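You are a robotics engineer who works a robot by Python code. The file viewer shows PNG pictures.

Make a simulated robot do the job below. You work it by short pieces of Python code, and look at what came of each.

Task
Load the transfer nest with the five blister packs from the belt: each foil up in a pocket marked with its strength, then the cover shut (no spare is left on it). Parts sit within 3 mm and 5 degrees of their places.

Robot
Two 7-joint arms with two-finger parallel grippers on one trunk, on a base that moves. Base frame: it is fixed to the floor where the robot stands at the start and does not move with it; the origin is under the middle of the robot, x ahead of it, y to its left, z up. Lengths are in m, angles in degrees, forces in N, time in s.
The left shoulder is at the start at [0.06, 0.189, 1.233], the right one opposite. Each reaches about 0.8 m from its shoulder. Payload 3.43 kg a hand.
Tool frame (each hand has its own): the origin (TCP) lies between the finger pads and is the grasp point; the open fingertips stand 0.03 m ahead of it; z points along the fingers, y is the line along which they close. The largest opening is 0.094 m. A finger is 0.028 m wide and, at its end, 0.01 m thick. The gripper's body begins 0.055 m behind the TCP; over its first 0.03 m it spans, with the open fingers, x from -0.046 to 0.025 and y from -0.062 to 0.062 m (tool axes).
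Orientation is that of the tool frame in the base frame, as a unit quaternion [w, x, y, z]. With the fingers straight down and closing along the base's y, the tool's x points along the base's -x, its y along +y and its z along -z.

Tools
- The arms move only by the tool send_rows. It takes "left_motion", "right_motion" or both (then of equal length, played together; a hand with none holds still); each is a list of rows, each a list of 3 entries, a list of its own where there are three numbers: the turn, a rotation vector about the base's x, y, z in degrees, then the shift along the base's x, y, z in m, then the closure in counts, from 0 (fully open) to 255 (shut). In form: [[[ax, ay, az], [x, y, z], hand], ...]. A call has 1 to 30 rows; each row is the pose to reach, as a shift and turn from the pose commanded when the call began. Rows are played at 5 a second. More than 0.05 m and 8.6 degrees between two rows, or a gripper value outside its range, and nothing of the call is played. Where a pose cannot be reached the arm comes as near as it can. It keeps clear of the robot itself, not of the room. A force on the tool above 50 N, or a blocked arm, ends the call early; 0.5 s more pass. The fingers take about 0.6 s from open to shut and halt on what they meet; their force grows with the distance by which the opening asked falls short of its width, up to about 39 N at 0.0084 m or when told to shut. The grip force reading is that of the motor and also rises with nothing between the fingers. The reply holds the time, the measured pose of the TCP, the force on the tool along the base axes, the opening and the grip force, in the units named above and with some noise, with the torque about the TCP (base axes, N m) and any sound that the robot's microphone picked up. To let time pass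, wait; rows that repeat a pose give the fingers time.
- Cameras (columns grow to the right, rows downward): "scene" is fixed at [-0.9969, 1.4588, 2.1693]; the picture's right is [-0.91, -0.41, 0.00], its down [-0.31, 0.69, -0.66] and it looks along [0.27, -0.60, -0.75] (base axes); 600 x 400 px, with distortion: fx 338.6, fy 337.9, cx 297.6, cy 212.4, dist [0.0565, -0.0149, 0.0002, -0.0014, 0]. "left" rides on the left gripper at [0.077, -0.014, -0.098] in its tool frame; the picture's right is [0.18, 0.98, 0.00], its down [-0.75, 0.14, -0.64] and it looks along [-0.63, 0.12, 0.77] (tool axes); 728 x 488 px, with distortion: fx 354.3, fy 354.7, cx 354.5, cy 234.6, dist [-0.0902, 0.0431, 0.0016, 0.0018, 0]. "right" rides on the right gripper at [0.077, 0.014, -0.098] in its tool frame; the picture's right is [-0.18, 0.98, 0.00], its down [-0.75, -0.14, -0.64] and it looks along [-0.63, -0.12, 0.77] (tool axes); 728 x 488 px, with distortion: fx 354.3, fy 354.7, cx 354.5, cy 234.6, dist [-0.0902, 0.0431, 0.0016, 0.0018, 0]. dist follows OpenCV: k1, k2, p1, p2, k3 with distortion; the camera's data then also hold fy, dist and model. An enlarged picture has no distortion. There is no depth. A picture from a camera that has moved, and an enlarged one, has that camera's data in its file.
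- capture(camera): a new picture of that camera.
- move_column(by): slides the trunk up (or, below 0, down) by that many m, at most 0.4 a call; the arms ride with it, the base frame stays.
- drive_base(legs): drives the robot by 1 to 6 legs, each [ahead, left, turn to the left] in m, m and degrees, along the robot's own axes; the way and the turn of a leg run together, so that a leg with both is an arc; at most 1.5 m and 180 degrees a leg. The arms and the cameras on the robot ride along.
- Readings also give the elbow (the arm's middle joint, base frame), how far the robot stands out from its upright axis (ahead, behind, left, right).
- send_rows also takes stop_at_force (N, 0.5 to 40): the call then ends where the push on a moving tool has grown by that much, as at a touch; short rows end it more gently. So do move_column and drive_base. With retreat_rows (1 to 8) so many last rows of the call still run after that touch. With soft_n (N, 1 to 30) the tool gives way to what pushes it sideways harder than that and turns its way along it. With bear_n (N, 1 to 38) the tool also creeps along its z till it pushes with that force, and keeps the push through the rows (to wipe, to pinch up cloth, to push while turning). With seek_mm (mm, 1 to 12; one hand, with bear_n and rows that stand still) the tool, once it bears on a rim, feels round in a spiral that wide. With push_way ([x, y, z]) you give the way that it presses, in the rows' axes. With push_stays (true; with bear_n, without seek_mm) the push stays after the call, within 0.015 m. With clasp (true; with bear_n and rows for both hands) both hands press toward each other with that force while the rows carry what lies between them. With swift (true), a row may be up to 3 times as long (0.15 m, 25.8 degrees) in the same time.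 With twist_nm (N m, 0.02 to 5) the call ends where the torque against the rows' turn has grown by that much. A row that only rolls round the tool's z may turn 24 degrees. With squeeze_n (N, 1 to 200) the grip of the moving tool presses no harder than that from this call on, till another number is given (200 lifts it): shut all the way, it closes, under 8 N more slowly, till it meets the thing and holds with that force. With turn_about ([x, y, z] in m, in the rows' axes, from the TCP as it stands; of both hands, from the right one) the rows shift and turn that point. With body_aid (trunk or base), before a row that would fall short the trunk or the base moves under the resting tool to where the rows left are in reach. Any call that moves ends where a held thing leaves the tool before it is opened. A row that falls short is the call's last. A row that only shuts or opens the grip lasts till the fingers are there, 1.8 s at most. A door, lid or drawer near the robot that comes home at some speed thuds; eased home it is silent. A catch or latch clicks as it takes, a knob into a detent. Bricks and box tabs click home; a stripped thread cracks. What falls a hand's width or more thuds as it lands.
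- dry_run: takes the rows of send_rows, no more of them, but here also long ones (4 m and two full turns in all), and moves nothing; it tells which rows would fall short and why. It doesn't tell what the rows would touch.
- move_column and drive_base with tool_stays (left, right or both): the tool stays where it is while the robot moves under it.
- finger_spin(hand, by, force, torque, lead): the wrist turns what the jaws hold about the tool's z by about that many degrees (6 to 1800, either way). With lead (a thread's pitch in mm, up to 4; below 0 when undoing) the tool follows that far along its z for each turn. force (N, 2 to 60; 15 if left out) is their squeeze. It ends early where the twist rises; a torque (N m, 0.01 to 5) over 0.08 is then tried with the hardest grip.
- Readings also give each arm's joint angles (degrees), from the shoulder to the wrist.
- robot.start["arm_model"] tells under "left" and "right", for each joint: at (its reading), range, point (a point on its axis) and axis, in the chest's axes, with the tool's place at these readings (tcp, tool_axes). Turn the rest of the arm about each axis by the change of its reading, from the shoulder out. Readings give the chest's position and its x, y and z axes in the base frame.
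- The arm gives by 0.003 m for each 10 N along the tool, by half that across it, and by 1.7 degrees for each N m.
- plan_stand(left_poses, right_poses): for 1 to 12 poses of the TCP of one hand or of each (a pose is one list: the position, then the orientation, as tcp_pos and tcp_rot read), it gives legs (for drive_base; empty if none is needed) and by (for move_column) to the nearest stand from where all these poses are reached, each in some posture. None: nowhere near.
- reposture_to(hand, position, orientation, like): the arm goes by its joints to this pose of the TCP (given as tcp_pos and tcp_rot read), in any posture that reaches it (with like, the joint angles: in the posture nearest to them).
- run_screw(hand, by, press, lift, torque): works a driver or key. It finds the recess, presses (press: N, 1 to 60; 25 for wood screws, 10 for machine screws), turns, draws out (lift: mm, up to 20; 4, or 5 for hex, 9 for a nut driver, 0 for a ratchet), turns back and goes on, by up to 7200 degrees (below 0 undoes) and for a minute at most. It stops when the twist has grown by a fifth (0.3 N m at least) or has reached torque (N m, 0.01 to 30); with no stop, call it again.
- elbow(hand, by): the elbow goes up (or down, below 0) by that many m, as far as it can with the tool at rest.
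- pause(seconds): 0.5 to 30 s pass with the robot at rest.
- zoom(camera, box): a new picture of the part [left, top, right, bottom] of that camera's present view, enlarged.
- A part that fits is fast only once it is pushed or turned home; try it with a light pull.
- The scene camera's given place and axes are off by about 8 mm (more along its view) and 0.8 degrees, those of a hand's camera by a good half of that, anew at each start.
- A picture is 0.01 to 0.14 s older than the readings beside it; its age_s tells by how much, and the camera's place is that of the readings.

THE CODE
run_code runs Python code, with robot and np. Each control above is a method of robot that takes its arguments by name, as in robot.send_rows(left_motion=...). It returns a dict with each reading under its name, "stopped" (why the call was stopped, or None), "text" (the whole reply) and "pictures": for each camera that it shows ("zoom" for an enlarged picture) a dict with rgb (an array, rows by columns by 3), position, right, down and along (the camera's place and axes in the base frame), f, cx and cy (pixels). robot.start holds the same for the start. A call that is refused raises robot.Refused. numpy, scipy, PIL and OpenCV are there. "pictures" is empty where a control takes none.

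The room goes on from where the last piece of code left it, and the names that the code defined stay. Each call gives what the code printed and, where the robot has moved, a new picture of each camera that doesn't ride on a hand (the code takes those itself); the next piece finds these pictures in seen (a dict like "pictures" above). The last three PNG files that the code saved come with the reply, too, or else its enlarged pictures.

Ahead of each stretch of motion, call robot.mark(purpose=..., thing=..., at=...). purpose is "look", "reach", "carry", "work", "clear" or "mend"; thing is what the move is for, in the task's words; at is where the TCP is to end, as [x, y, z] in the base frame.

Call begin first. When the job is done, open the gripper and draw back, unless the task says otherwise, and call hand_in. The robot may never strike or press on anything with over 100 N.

Request:
begin()

```text
The code runs in /workdir/runs/start0.
clock: 0.0
left_tcp_pos: [0.3359, 0.2844, 1.1534]
left_tcp_rot: [0.0, -0.001, 1.0, -0.001]
left_ft_force: [-1.3, 0.0, 0.7]
left_wrist_torque: [-0.01, -0.02, -0.01]
left_width: 0.094
left_finger_force: 0.1
left_joint angles: [19.3, 0.8, 16.0, 120.1, 0.0, 43.2, -19.3]
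left_elbow: [0.1379, 0.2178, 1.5304]
right_tcp_pos: [0.3445, -0.0572, 1.2067]
right_tcp_rot: [0.0, 0.0, 1.0, 0.0]
right_ft_force: [0.1, -0.9, 0.1]
right_wrist_torque: [0.02, -0.05, -0.01]
right_width: 0.0939
right_finger_force: 0.0
right_joint angles: [-24.6, 2.1, 9.5, 113.6, 0.0, 54.8, 24.6]
right_elbow: [0.1263, -0.1581, 1.5418]
trunk travel left (down, up): [-0.805, 0.185]
robot x, y, heading: [0.0006, 0.0001, 0.0]
stands out: [0.396, 0.23, 0.348, 0.275]
chest position: [0.0003, 0.0004, 1.2324]
chest axes: [[1.0, 0.0, -0.0008], [0.0, 1.0, -0.0005], [0.0008, 0.0005, 1.0]]
at 0 s; pictures: scene
```

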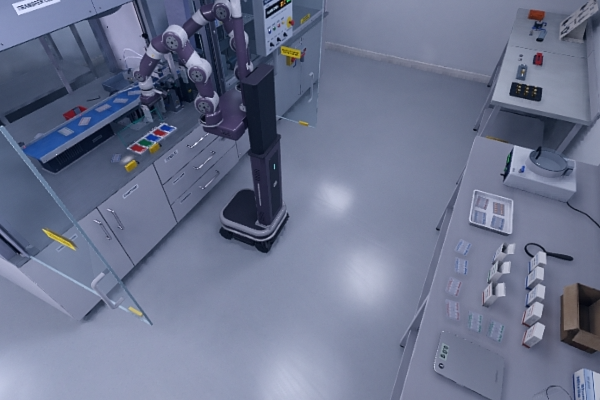

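```python
from PIL import Image
import json
print(robot.start.keys())
print({k:v for k,v in robot.start.items() if k not in('pictures','text')})
def sv(p,name,scale=1):
    im=Image.fromarray(p['rgb'])
    if scale!=1: im=im.resize((int(im.width*scale),int(im.height*scale)),Image.LANCZOS)
    im.save(name)
z=robot.zoom(camera='scene',box=[10,60,210,193]); print(z['text']); z0=z['pictures']['zoom']; sv(z0,'z0.png')
l=robot.capture(camera='left'); L0=l['pictures']['left']; sv(L0,'l0.png',1.5)
r=robot.capture(camera='right'); R0=r['pictures']['right']; sv(R0,'r0.png',1.5)
for p in (z0,L0,R0): print({k:(v if k!='rgb' else v.shape) for k,v in p.items()})
```

```text
dict_keys(['stopped', 'text', 'clock', 'left_tcp_pos', 'left_tcp_rot', 'left_ft_force', 'left_wrist_torque', 'left_width', 'left_finger_force', 'left_joint angles', 'left_elbow', 'right_tcp_pos', 'right_tcp_rot', 'right_ft_force', 'right_wrist_torque', 'right_width', 'right_finger_force', 'right_joint angles', 'right_elbow', 'trunk travel left (down, up)', 'robot x, y, heading', 'stands out', 'chest position', 'chest axes', 'pictures', 'arm_model'])
{'stopped': None, 'clock': 0.0, 'left_tcp_pos': [0.3359, 0.2844, 1.1534], 'left_tcp_rot': [0.0, -0.001, 1.0, -0.001], 'left_ft_force': [-1.3, 0.0, 0.7], 'left_wrist_torque': [-0.01, -0.02, -0.01], 'left_width': 0.094, 'left_finger_force': 0.1, 'left_joint angles': [19.3, 0.8, 16.0, 120.1, 0.0, 43.2, -19.3], 'left_elbow': [0.1379, 0.2178, 1.5304], 'right_tcp_pos': [0.3445, -0.0572, 1.2067], 'right_tcp_rot': [0.0, 0.0, 1.0, 0.0], 'right_ft_force': [0.1, -0.9, 0.1], 'right_wrist_torque': [0.02, -0.05, -0.01], 'right_width': 0.0939, 'right_finger_force': 0.0, 'right_joint angles': [-24.6, 2.1, 9.5, 113.6, 0.0, 54.8, 24.6], 'right_elbow': [0.1263, -0.1581, 1.5418], 'trunk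 travel left (down, up)': [-0.805, 0.185], 'robot x, y, heading': [0.0006, 0.0001, 0.0], 'stands out': [0.396, 0.23, 0.348, 0.275], 'chest position': [0.0003, 0.0004, 1.2324], 'chest axes': [[1.0, 0.0, -0.0008], [0.0, 1.0, -0.0005], [0.0008, 0.0005, 1.0]], 'arm_model': {'left': {'at': [19.26, 0.78, 15.96, 120.1, -0.01, 43.16, -19.25], 'range': [[-129.0, 129.0], [-18.0, 155.0], [-26.0, 95.0], [2.0, 147.0], [-164.0, 164.0], [-115.0, 55.0], [-172.0, 172.0]], 'point': [[0.0591, 0.1882, -0.0995], [0.059, 0.1882, 0.0005], [0.0609, 0.1888, 0.1593], [0.1353, 0.2148, 0.3014], [0.2151, 0.2427, 0.2621], [0.334, 0.2843, 0.128], [0.3341, 0.2843, 0.058]], 'axis': [[-0.0008, -0.0005, 1.0], [-0.3299, 0.944, 0.0002], [-0.3299, 0.944, 0.0002], [-0.3299, 0.944, 0.0002], [-0.6464, -0.226, 0.7288], [-0.3298, 0.9441, 0.0003], [-0.0008, -0.0006, 1.0]], 'slides': [False, False, False, False, False, False, False], 'tcp': [0.3342, 0.2844, -0.077], 'tool_axes': [[-1.0, 0.0, -0.0008], [0.0, 1.0, 0.0006], [0.0008, 0.0006, -1.0]]}, 'right': {'at': [-24.64, 2.09, 9.5, 113.61, 0.0, 54.8, 24.63], 'range': [[-129.0, 129.0], [-18.0, 155.0], [-26.0, 95.0], [2.0, 147.0], [-164.0, 164.0], [-115.0, 55.0], [-172.0, 172.0]], 'point': [[0.0591, -0.1894, -0.0996], [0.059, -0.1895, 0.0004], [0.0641, -0.1871, 0.159], [0.1239, -0.1598, 0.3076], [0.2063, -0.1219, 0.2862], [0.3431, -0.0592, 0.1803], [0.3431, -0.0592, 0.1103]], 'axis': [[0.0008, 0.0005, -1.0], [-0.4169, 0.9089, 0.0001], [-0.4169, 0.9089, 0.0001], [-0.4169, 0.9089, 0.0001], [0.7432, 0.341, -0.5756], [-0.4169, 0.9089, 0.0001], [0.0008, 0.0005, -1.0]], 'slides': [False, False, False, False, False, False, False], 'tcp': [0.3432, -0.0591, -0.0247], 'tool_axes': [[-1.0, -0.0001, -0.0008], [-0.0001, 1.0, 0.0005], [0.0008, 0.0005, -1.0]]}}}
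3.00 times; it has an f, cx and cy of its own
{'position': array([-0.9969,  1.4588,  2.1693]), 'right': array([-0.9103, -0.4139,  0.    ]), 'down': array([-0.3122,  0.6865, -0.6567]), 'along': array([ 0.2718, -0.5978, -0.7542]), 'f': 1017.4, 'cx': 847.0, 'cy': 452.2, 'age_s': 0.043, 'rgb': (396, 600, 3)}
{'position': array([0.2585, 0.269 , 1.2507]), 'right': array([-1.835e-01,  9.830e-01, -6.000e-04]), 'down': array([0.7544, 0.1411, 0.641 ]), 'along': array([ 0.6302,  0.1172, -0.7676]), 'f': 354.3, 'cx': 354.5, 'cy': 234.6, 'fy': 354.7, 'dist': array([-0.0902,  0.0431,  0.0016,  0.0018,  0.    ]), 'model': 'radial', 'age_s': 0.03, 'rgb': (488, 728, 3)}
{'position': array([ 0.267 , -0.0436,  1.3043]), 'right': array([1.835e-01, 9.830e-01, 1.000e-04]), 'down': array([ 0.7537, -0.1408,  0.642 ]), 'along': array([ 0.631 , -0.1177, -0.7667]), 'f': 354.3, 'cx': 354.5, 'cy': 234.6, 'fy': 354.7, 'dist': array([-0.0902,  0.0431,  0.0016,  0.0018,  0.    ]), 'model': 'radial', 'age_s': 0.027, 'rgb': (488, 728, 3)}
at 0 s; pictures: z0.png, l0.png, r0.png
```

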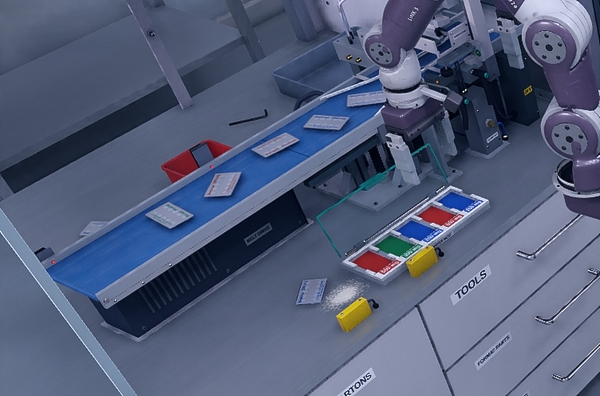

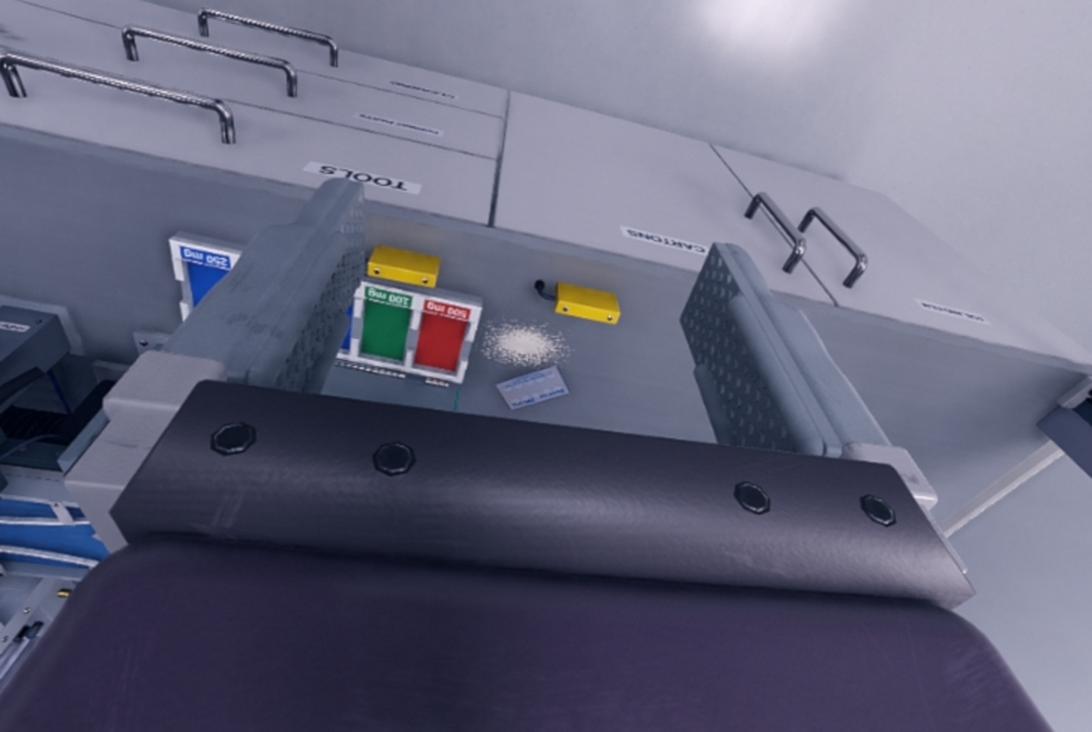

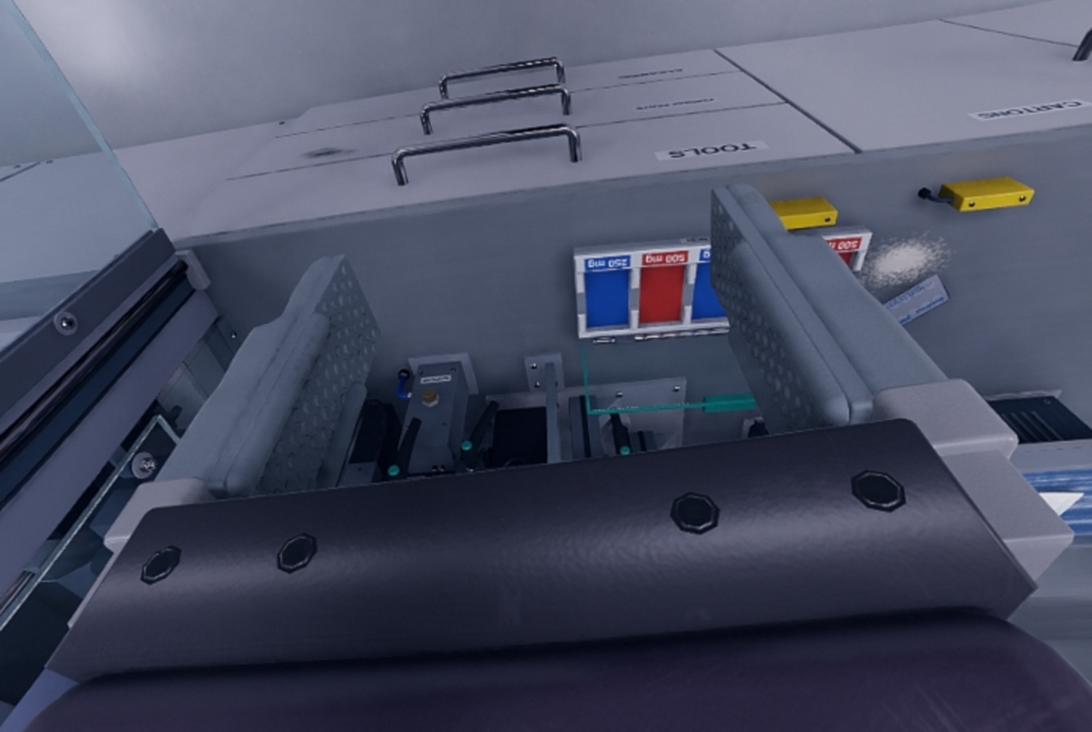

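```python
def zm(cam,box,name=None,scale=1.0,rot=False):
    z=robot.zoom(camera=cam,box=box); p=z['pictures']['zoom']
    if name:
        im=Image.fromarray(p['rgb'])
        if scale!=1: im=im.resize((int(im.width*scale),int(im.height*scale)),Image.LANCZOS)
        if rot: im=im.rotate(180)
        im.save(name)
    return p
za=zm('scene',[45,95,115,142],'a.png',2)
zb=zm('scene',[90,75,160,122],'b.png',2)
zc=zm('scene',[105,105,185,175],'c.png',2)
for p in (za,zb,zc): print({k:(v if k!='rgb' else v.shape) for k,v in p.items()})
```

```text
{'position': array([-0.9969,  1.4588,  2.1693]), 'right': array([-0.9103, -0.4139,  0.    ]), 'down': array([-0.3122,  0.6865, -0.6567]), 'along': array([ 0.2718, -0.5978, -0.7542]), 'f': 2877.8, 'cx': 2100.9, 'cy': 978.8, 'age_s': 0.043, 'rgb': (396, 600, 3)}
{'position': array([-0.9969,  1.4588,  2.1693]), 'right': array([-0.9103, -0.4139,  0.    ]), 'down': array([-0.3122,  0.6865, -0.6567]), 'along': array([ 0.2718, -0.5978, -0.7542]), 'f': 2862.2, 'cx': 1727.7, 'cy': 1144.1, 'age_s': 0.043, 'rgb': (396, 600, 3)}
{'position': array([-0.9969,  1.4588,  2.1693]), 'right': array([-0.9103, -0.4139,  0.    ]), 'down': array([-0.3122,  0.6865, -0.6567]), 'along': array([ 0.2718, -0.5978, -0.7542]), 'f': 1926.8, 'cx': 1153.9, 'cy': 605.1, 'age_s': 0.043, 'rgb': (396, 600, 3)}
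at 0 s; pictures: a.png, b.png, c.png
```

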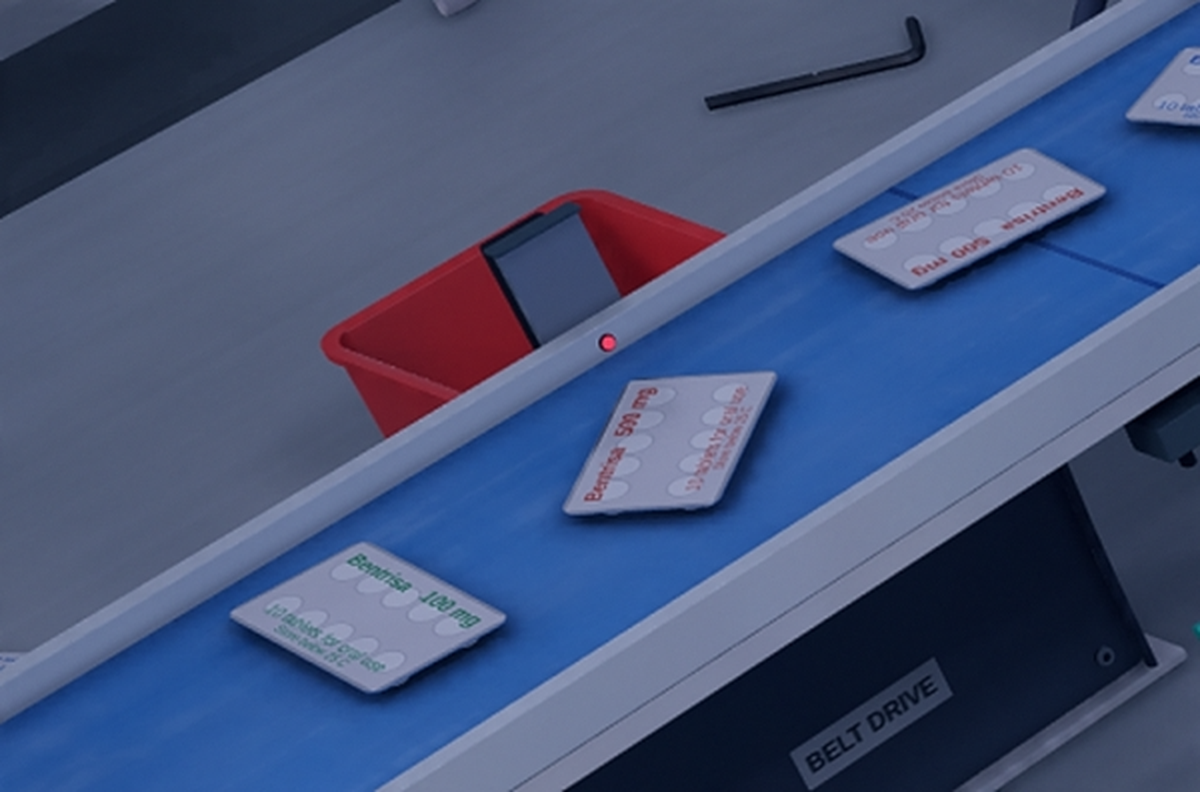

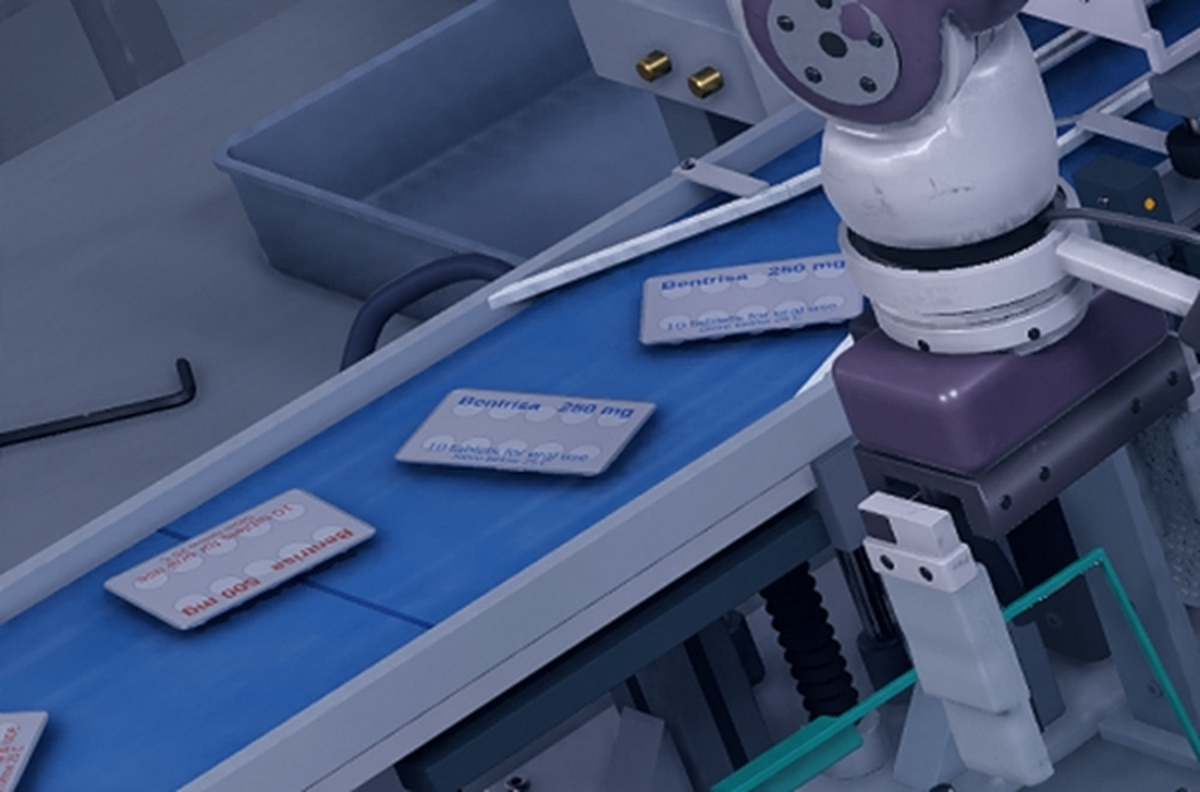

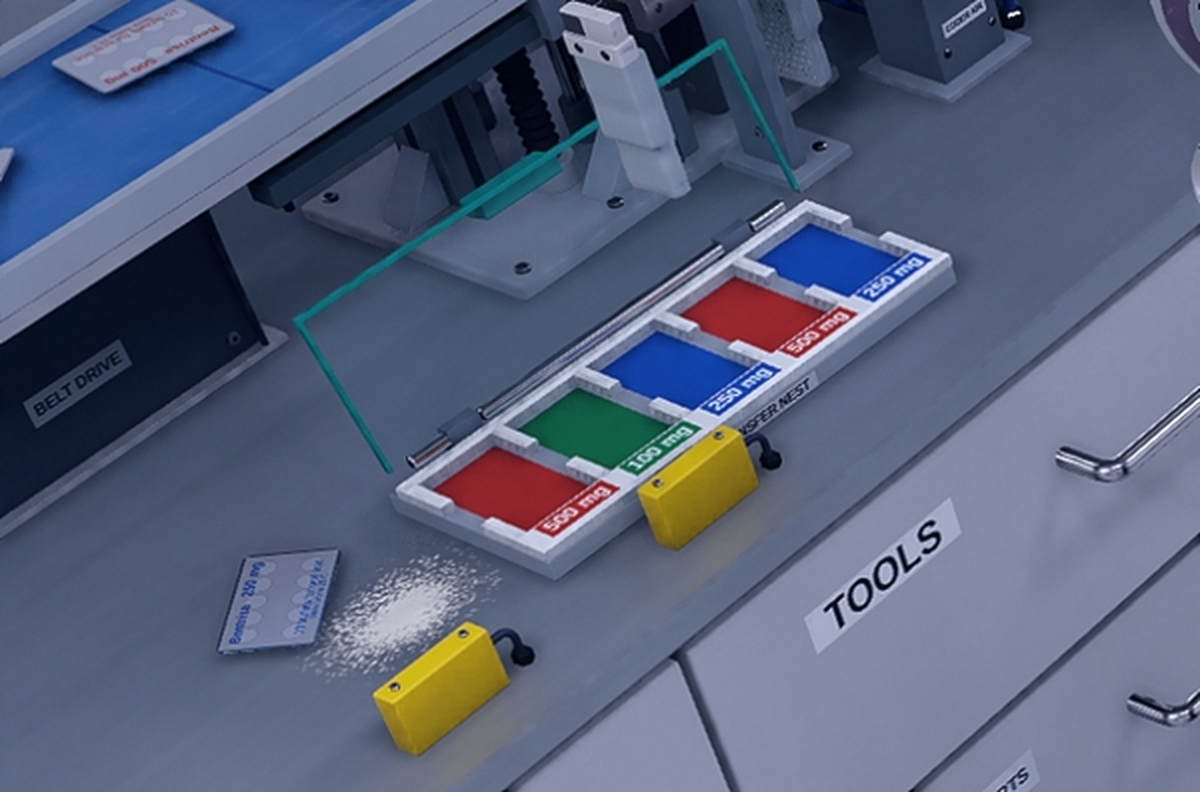

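```python
zl=zm('left',[200,165,350,285],'a.png',1.6)
zl2=zm('left',[90,130,210,250],'b.png',1.6)
zr=zm('right',[365,140,525,290],'c.png',1.6)
for p in (zl,zl2,zr): print({k:(v if k!='rgb' else v.shape) for k,v in p.items()})
```

```text
{'position': array([0.2585, 0.269 , 1.2507]), 'right': array([-1.835e-01,  9.830e-01, -6.000e-04]), 'down': array([0.7544, 0.1411, 0.641 ]), 'along': array([ 0.6302,  0.1172, -0.7676]), 'f': 1405.6, 'cx': 686.2, 'cy': 282.3, 'age_s': 0.03, 'rgb': (485, 728, 3)}
{'position': array([0.2585, 0.269 , 1.2507]), 'right': array([-1.835e-01,  9.830e-01, -6.000e-04]), 'down': array([0.7544, 0.1411, 0.641 ]), 'along': array([ 0.6302,  0.1172, -0.7676]), 'f': 1368.4, 'cx': 1184.1, 'cy': 424.8, 'age_s': 0.03, 'rgb': (485, 728, 3)}
{'position': array([ 0.267 , -0.0436,  1.3043]), 'right': array([1.835e-01, 9.830e-01, 1.000e-04]), 'down': array([ 0.7537, -0.1408,  0.642 ]), 'along': array([ 0.631 , -0.1177, -0.7667]), 'f': 1122.4, 'cx': 71.1, 'cy': 307.1, 'age_s': 0.027, 'rgb': (485, 728, 3)}
at 0 s; pictures: a.png, b.png, c.png
```

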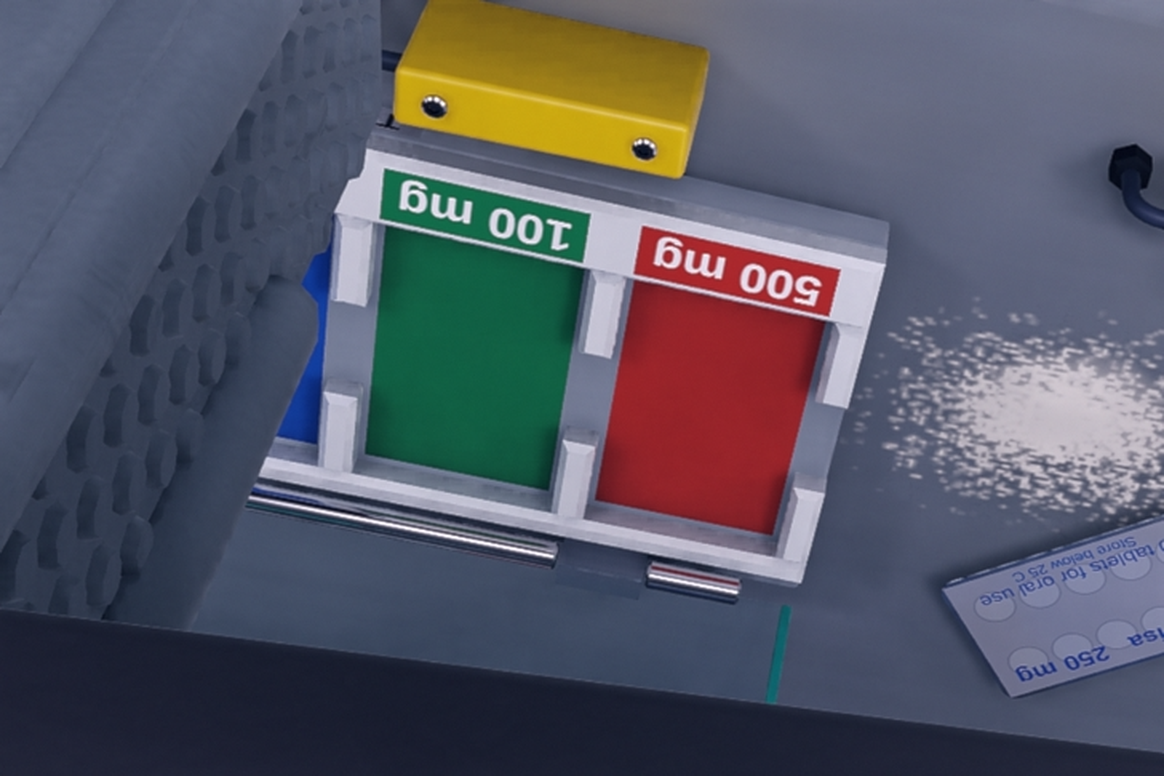

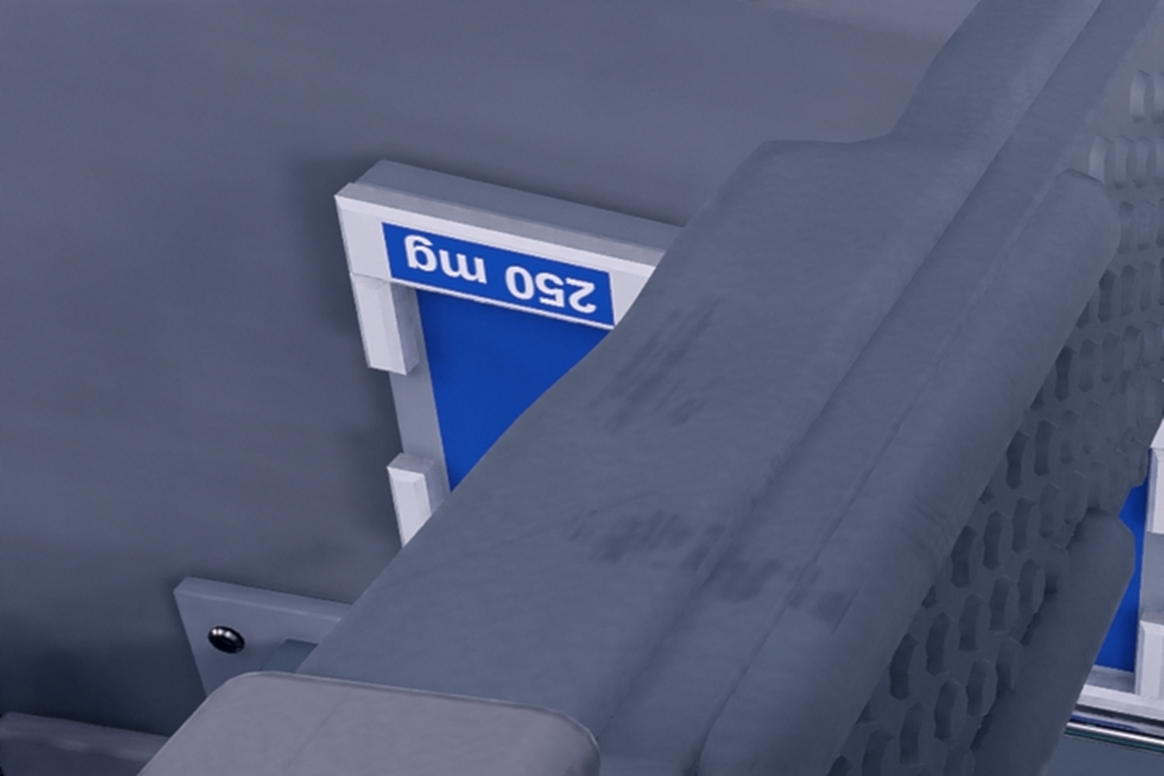

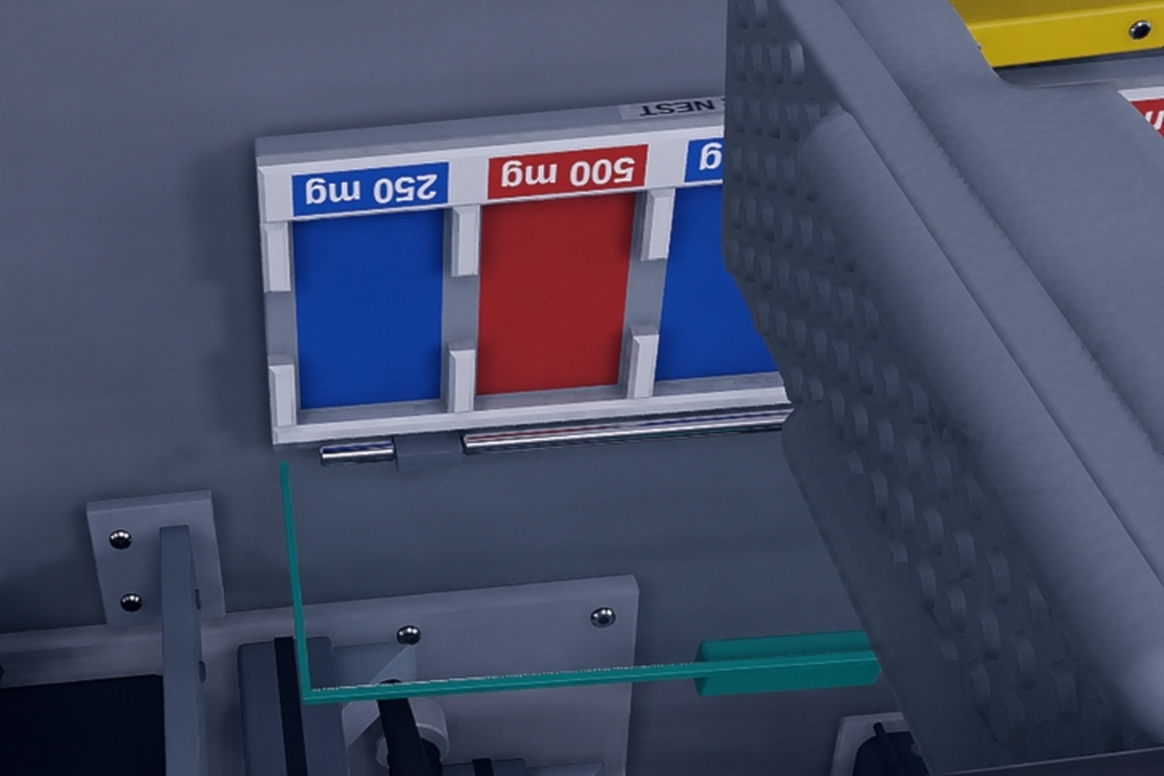

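```python
import cv2
from scipy.spatial.transform import Rotation as Rot
def ray(p,u,v):
    if 'dist' in p:
        K=np.array([[p['f'],0,p['cx']],[0,p.get('fy',p['f']),p['cy']],[0,0,1]])
        x,y=cv2.undistortPoints(np.array([[[u,v]]],float),K,np.array(p['dist']))[0,0]
    else:
        x=(u-p['cx'])/p['f']; y=(v-p['cy'])/p['f']
    d=x*p['right']+y*p['down']+p['along']
    return np.array(p['position']),d/np.linalg.norm(d)
def S(u,v,s): return ((u+.5)/s-.5,(v+.5)/s-.5)
def tri(obs):
    A=np.zeros((3,3));b=np.zeros(3);rs=[]
    for p,(u,v) in obs:
        o,d=ray(p,u,v);M=np.eye(3)-np.outer(d,d);A+=M;b+=M@o;rs.append((o,d))
    X=np.linalg.solve(A,b)
    return X,[round(float(np.linalg.norm(np.cross(X-o,d)))*1000,1) for o,d in rs]
def onz(p,uv,z):
    o,d=ray(p,*uv);return o+d*(z-o[2])/d[2]
def proj(p,X):
    q=np.atleast_2d(X)-p['position'];c=np.stack([q@p['right'],q@p['down'],q@p['along']],1)
    if 'dist' in p:
        K=np.array([[p['f'],0,p['cx']],[0,p.get('fy',p['f']),p['cy']],[0,0,1]])
        return cv2.projectPoints(c,np.zeros(3),np.zeros(3),K,np.array(p['dist']))[0][:,0]
    return np.stack([p['f']*c[:,0]/c[:,2]+p['cx'],p['f']*c[:,1]/c[:,2]+p['cy']],1)
np.set_printoptions(precision=4,suppress=True)
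print('near -y LR',tri([(zl2,S(335,196,1.6)),(zr,S(257,167,1.6))]))
print('label corner',tri([(zl2,S(382,222,1.6)),(zr,S(292,176,1.6))]))
print('label corner2',tri([(zl2,S(610,272,1.6)),(zr,S(448,162,1.6))]))
print('screw',tri([(zl2,S(226,639,1.6)),(zr,S(120,539,1.6))]), tri([(zl2,S(226,639,1.6)),(zr,S(120,539,1.6)),(zc,S(820,146,2))]))
print('yellow screw',tri([(zl,S(644,149,1.6)),(zr,S(1140,29,1.6))]), tri([(zl,S(644,149,1.6)),(zr,S(1140,29,1.6)),(zc,S(658,483,2))]))
print('near -y',tri([(zl2,S(335,196,1.6)),(zr,S(257,167,1.6)),(zc,S(951,254,2))]))
print('near +y',tri([(zl,S(886,264,1.6)),(zc,S(547,555,2))]))
print('far +y',tri([(zl,S(802,581,1.6)),(zc,S(394,491,2))]))
print('far -y',tri([(zr,S(274,443,1.6)),(zc,S(806,200,2))]))
print('cover top -y',tri([(zr,S(305,700,1.6)),(zc,S(722,42,2))]))
```

```text
near -y LR (array([ 0.5703, -0.0521,  0.7761]), [1.3, 1.3])
label corner (array([ 0.574 , -0.0411,  0.7788]), [1.5, 1.5])
label corner2 (array([0.5781, 0.0102, 0.7789]), [1.5, 1.5])
screw (array([ 0.7343, -0.1289,  0.7633]), [2.1, 2.1]) (array([ 0.7719, -0.1352,  0.73  ]), [20.9, 4.5, 22.2])
yellow screw (array([0.559 , 0.216 , 0.7994]), [1.3, 1.3]) (array([0.585 , 0.2286, 0.7701]), [17.8, 7.9, 18.5])
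near -y (array([ 0.5923, -0.0501,  0.753 ]), [18.7, 6.7, 23.7])
near +y (array([0.6442, 0.2825, 0.7303]), [13.6, 13.6])
far +y (array([0.7798, 0.2687, 0.7208]), [11.5, 11.5])
far -y (array([ 0.7369, -0.0598,  0.7326]), [10.5, 10.5])
cover top -y (array([ 0.7726, -0.0628,  0.8375]), [5.5, 5.5])
at 0 s; pictures: none, as the robot has not moved
```

```python
zs1=zm('scene',[0,0,300,200],'a.png',2)
zs2=zm('scene',[130,140,330,273],'b.png',2)
zs3=zm('scene',[110,40,230,120],'c.png',2)
```

```text
at 0 s; pictures: a.png, b.png, c.png
```

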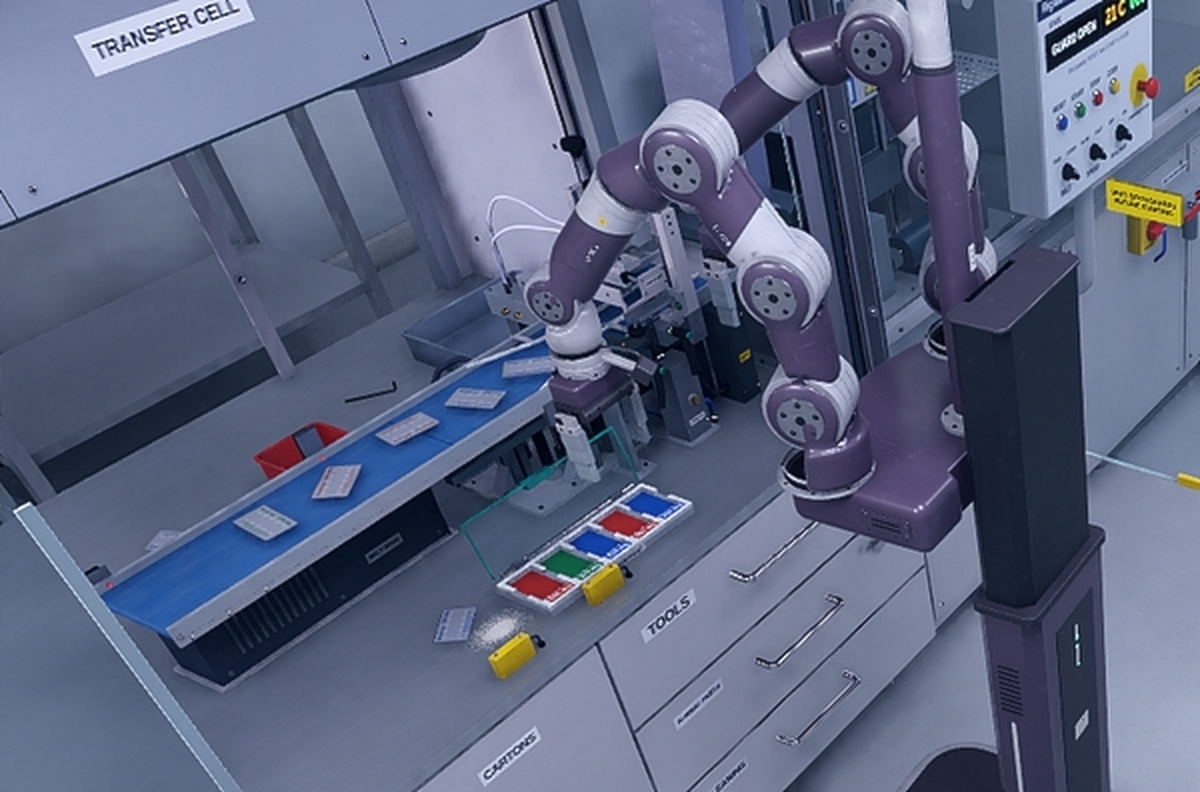

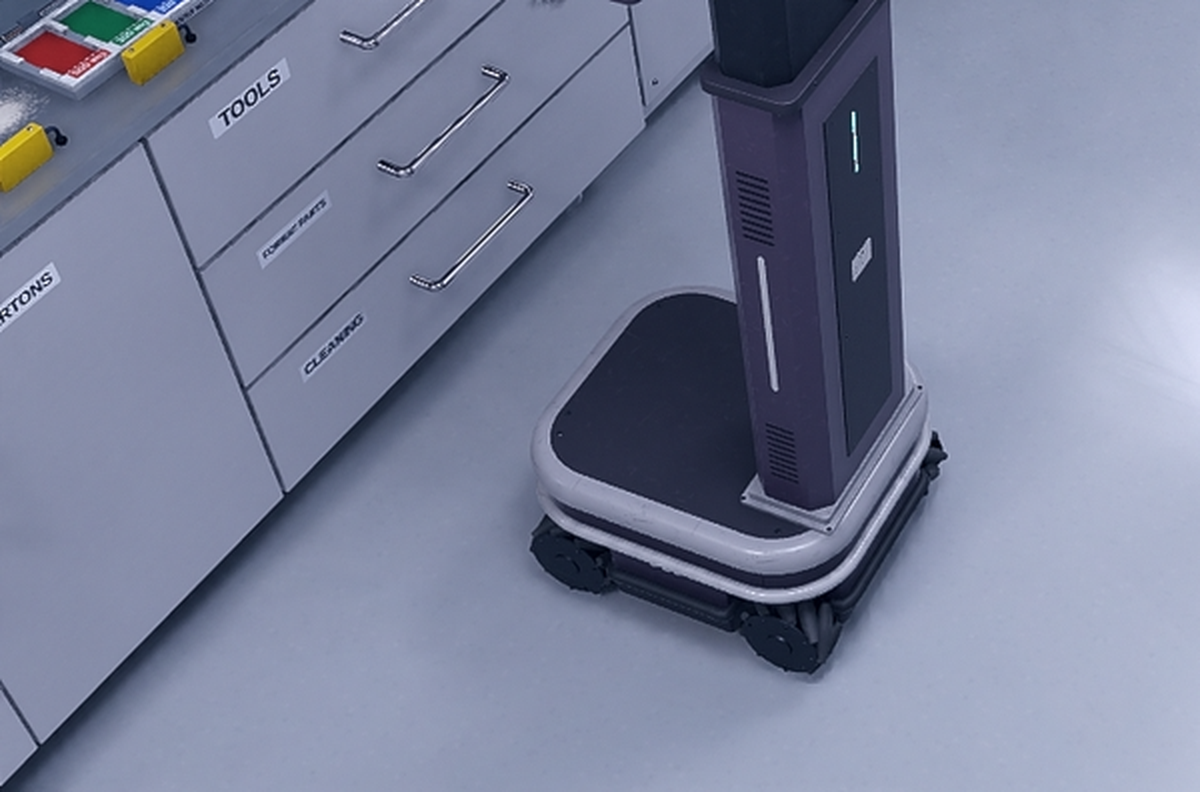

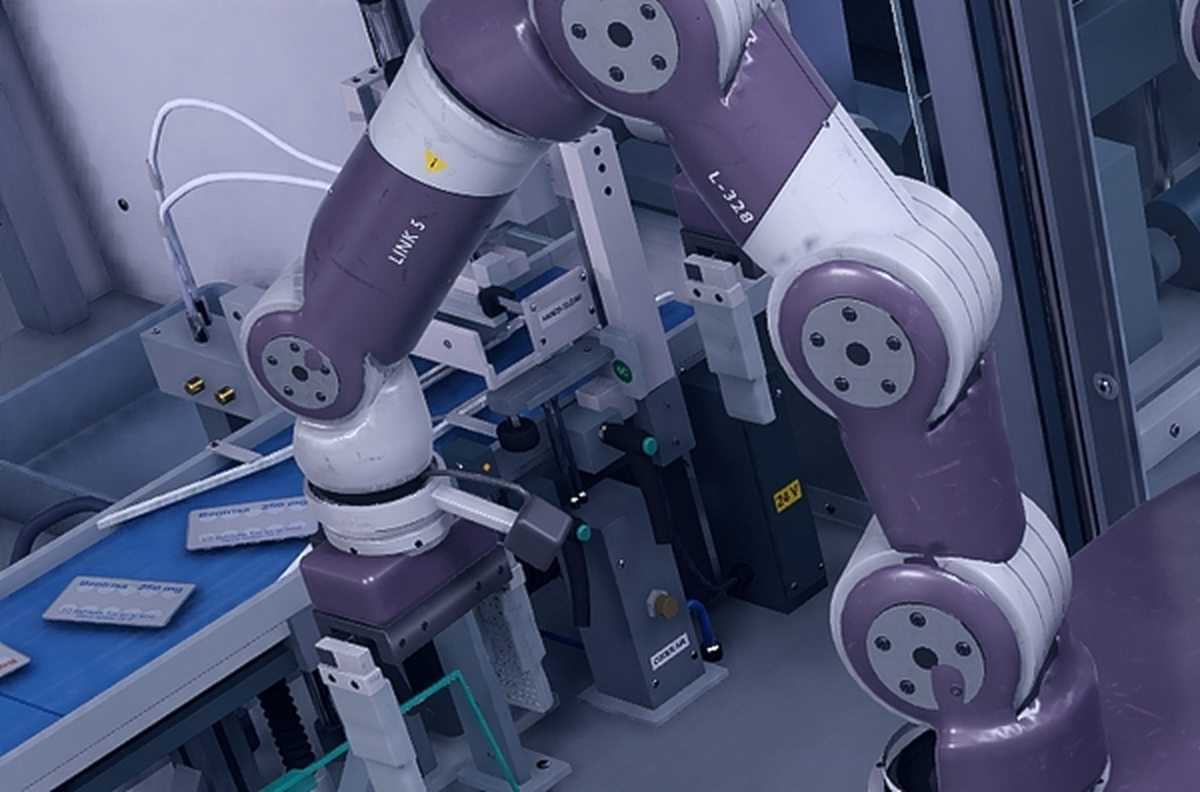

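```python
zl3=zm('left',[180,50,500,263],'a.png',1.6)
zr2=zm('right',[420,10,728,215],'b.png',1.6)
zs4=zm('scene',[100,135,220,215],'c.png',2)
```

```text
at 0 s; pictures: a.png, b.png, c.png
```

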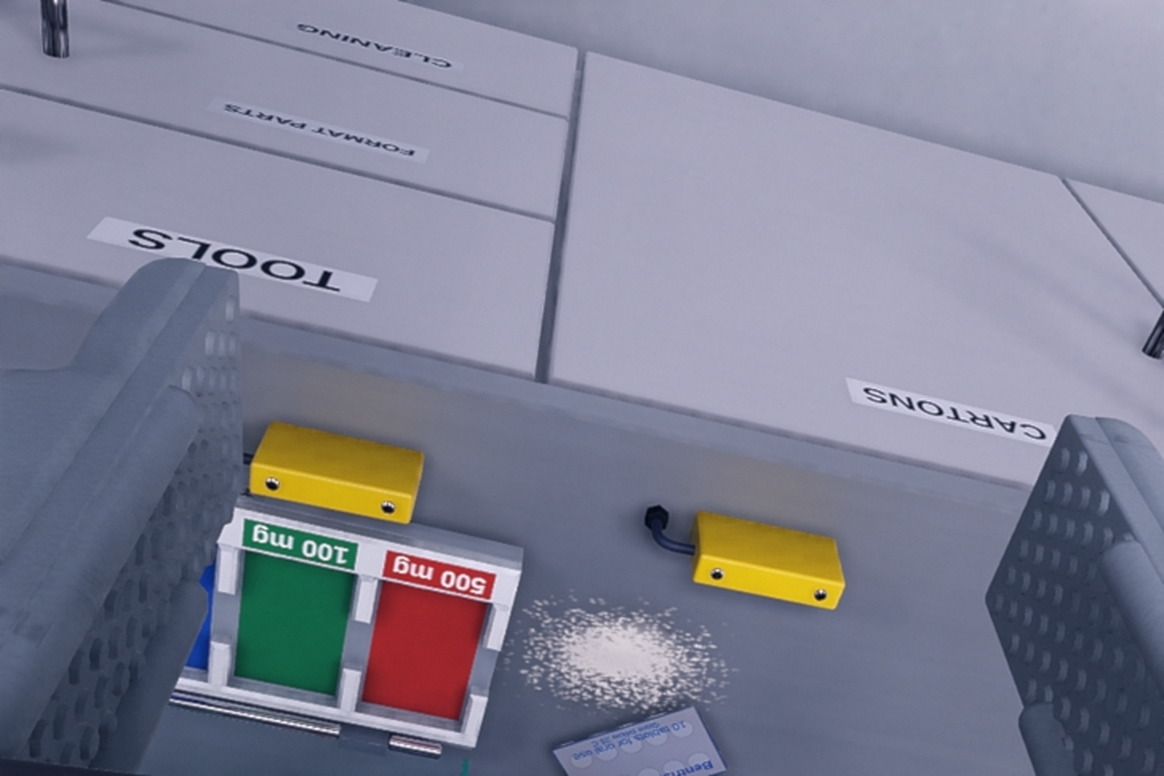

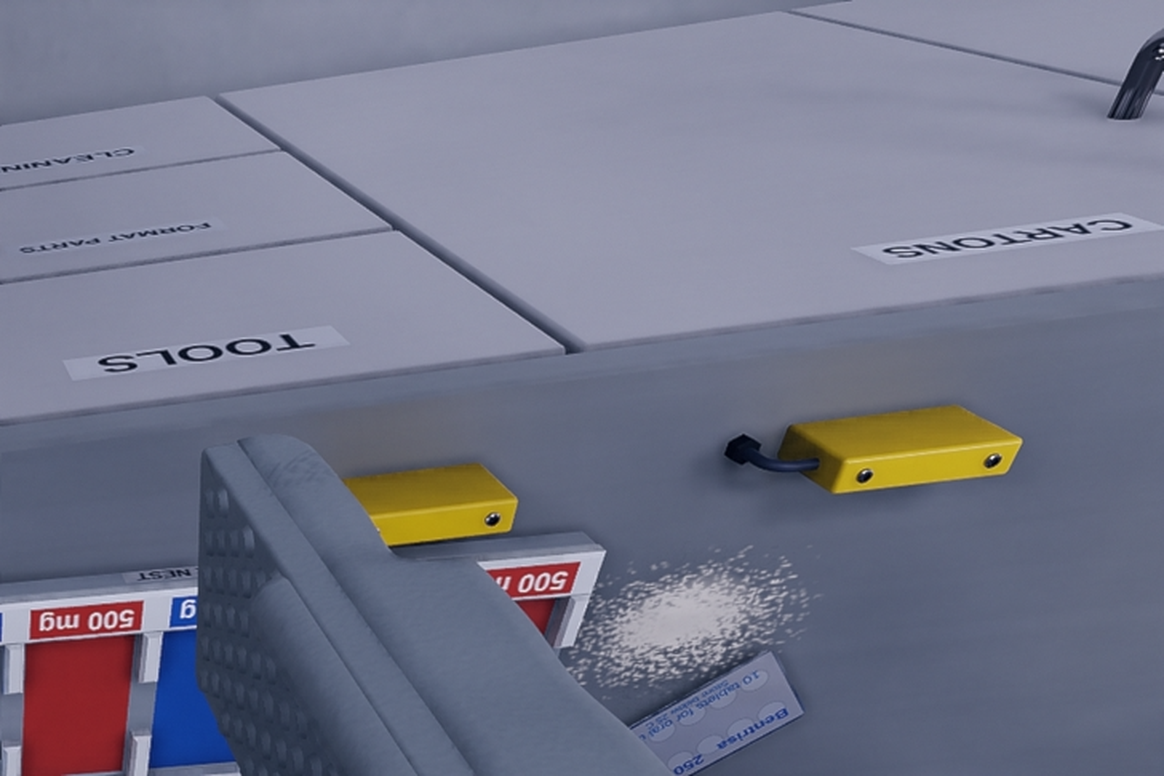

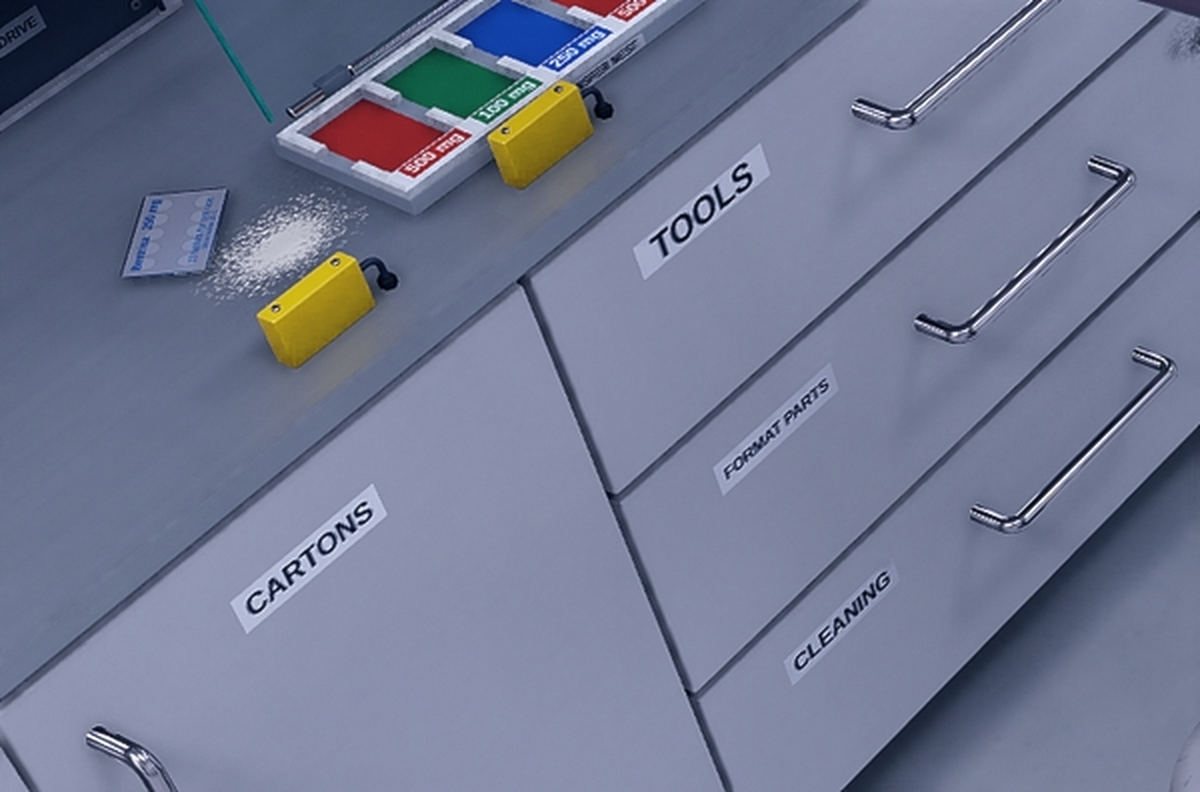

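```python
zl4=zm('left',[0,280,150,460],'a.png',1.6)
zr3=zm('right',[600,230,728,380],'b.png',1.6)
zr4=zm('right',[240,215,470,330],'c.png',1.6)
```

```text
at 0 s; pictures: a.png, b.png, c.png
```

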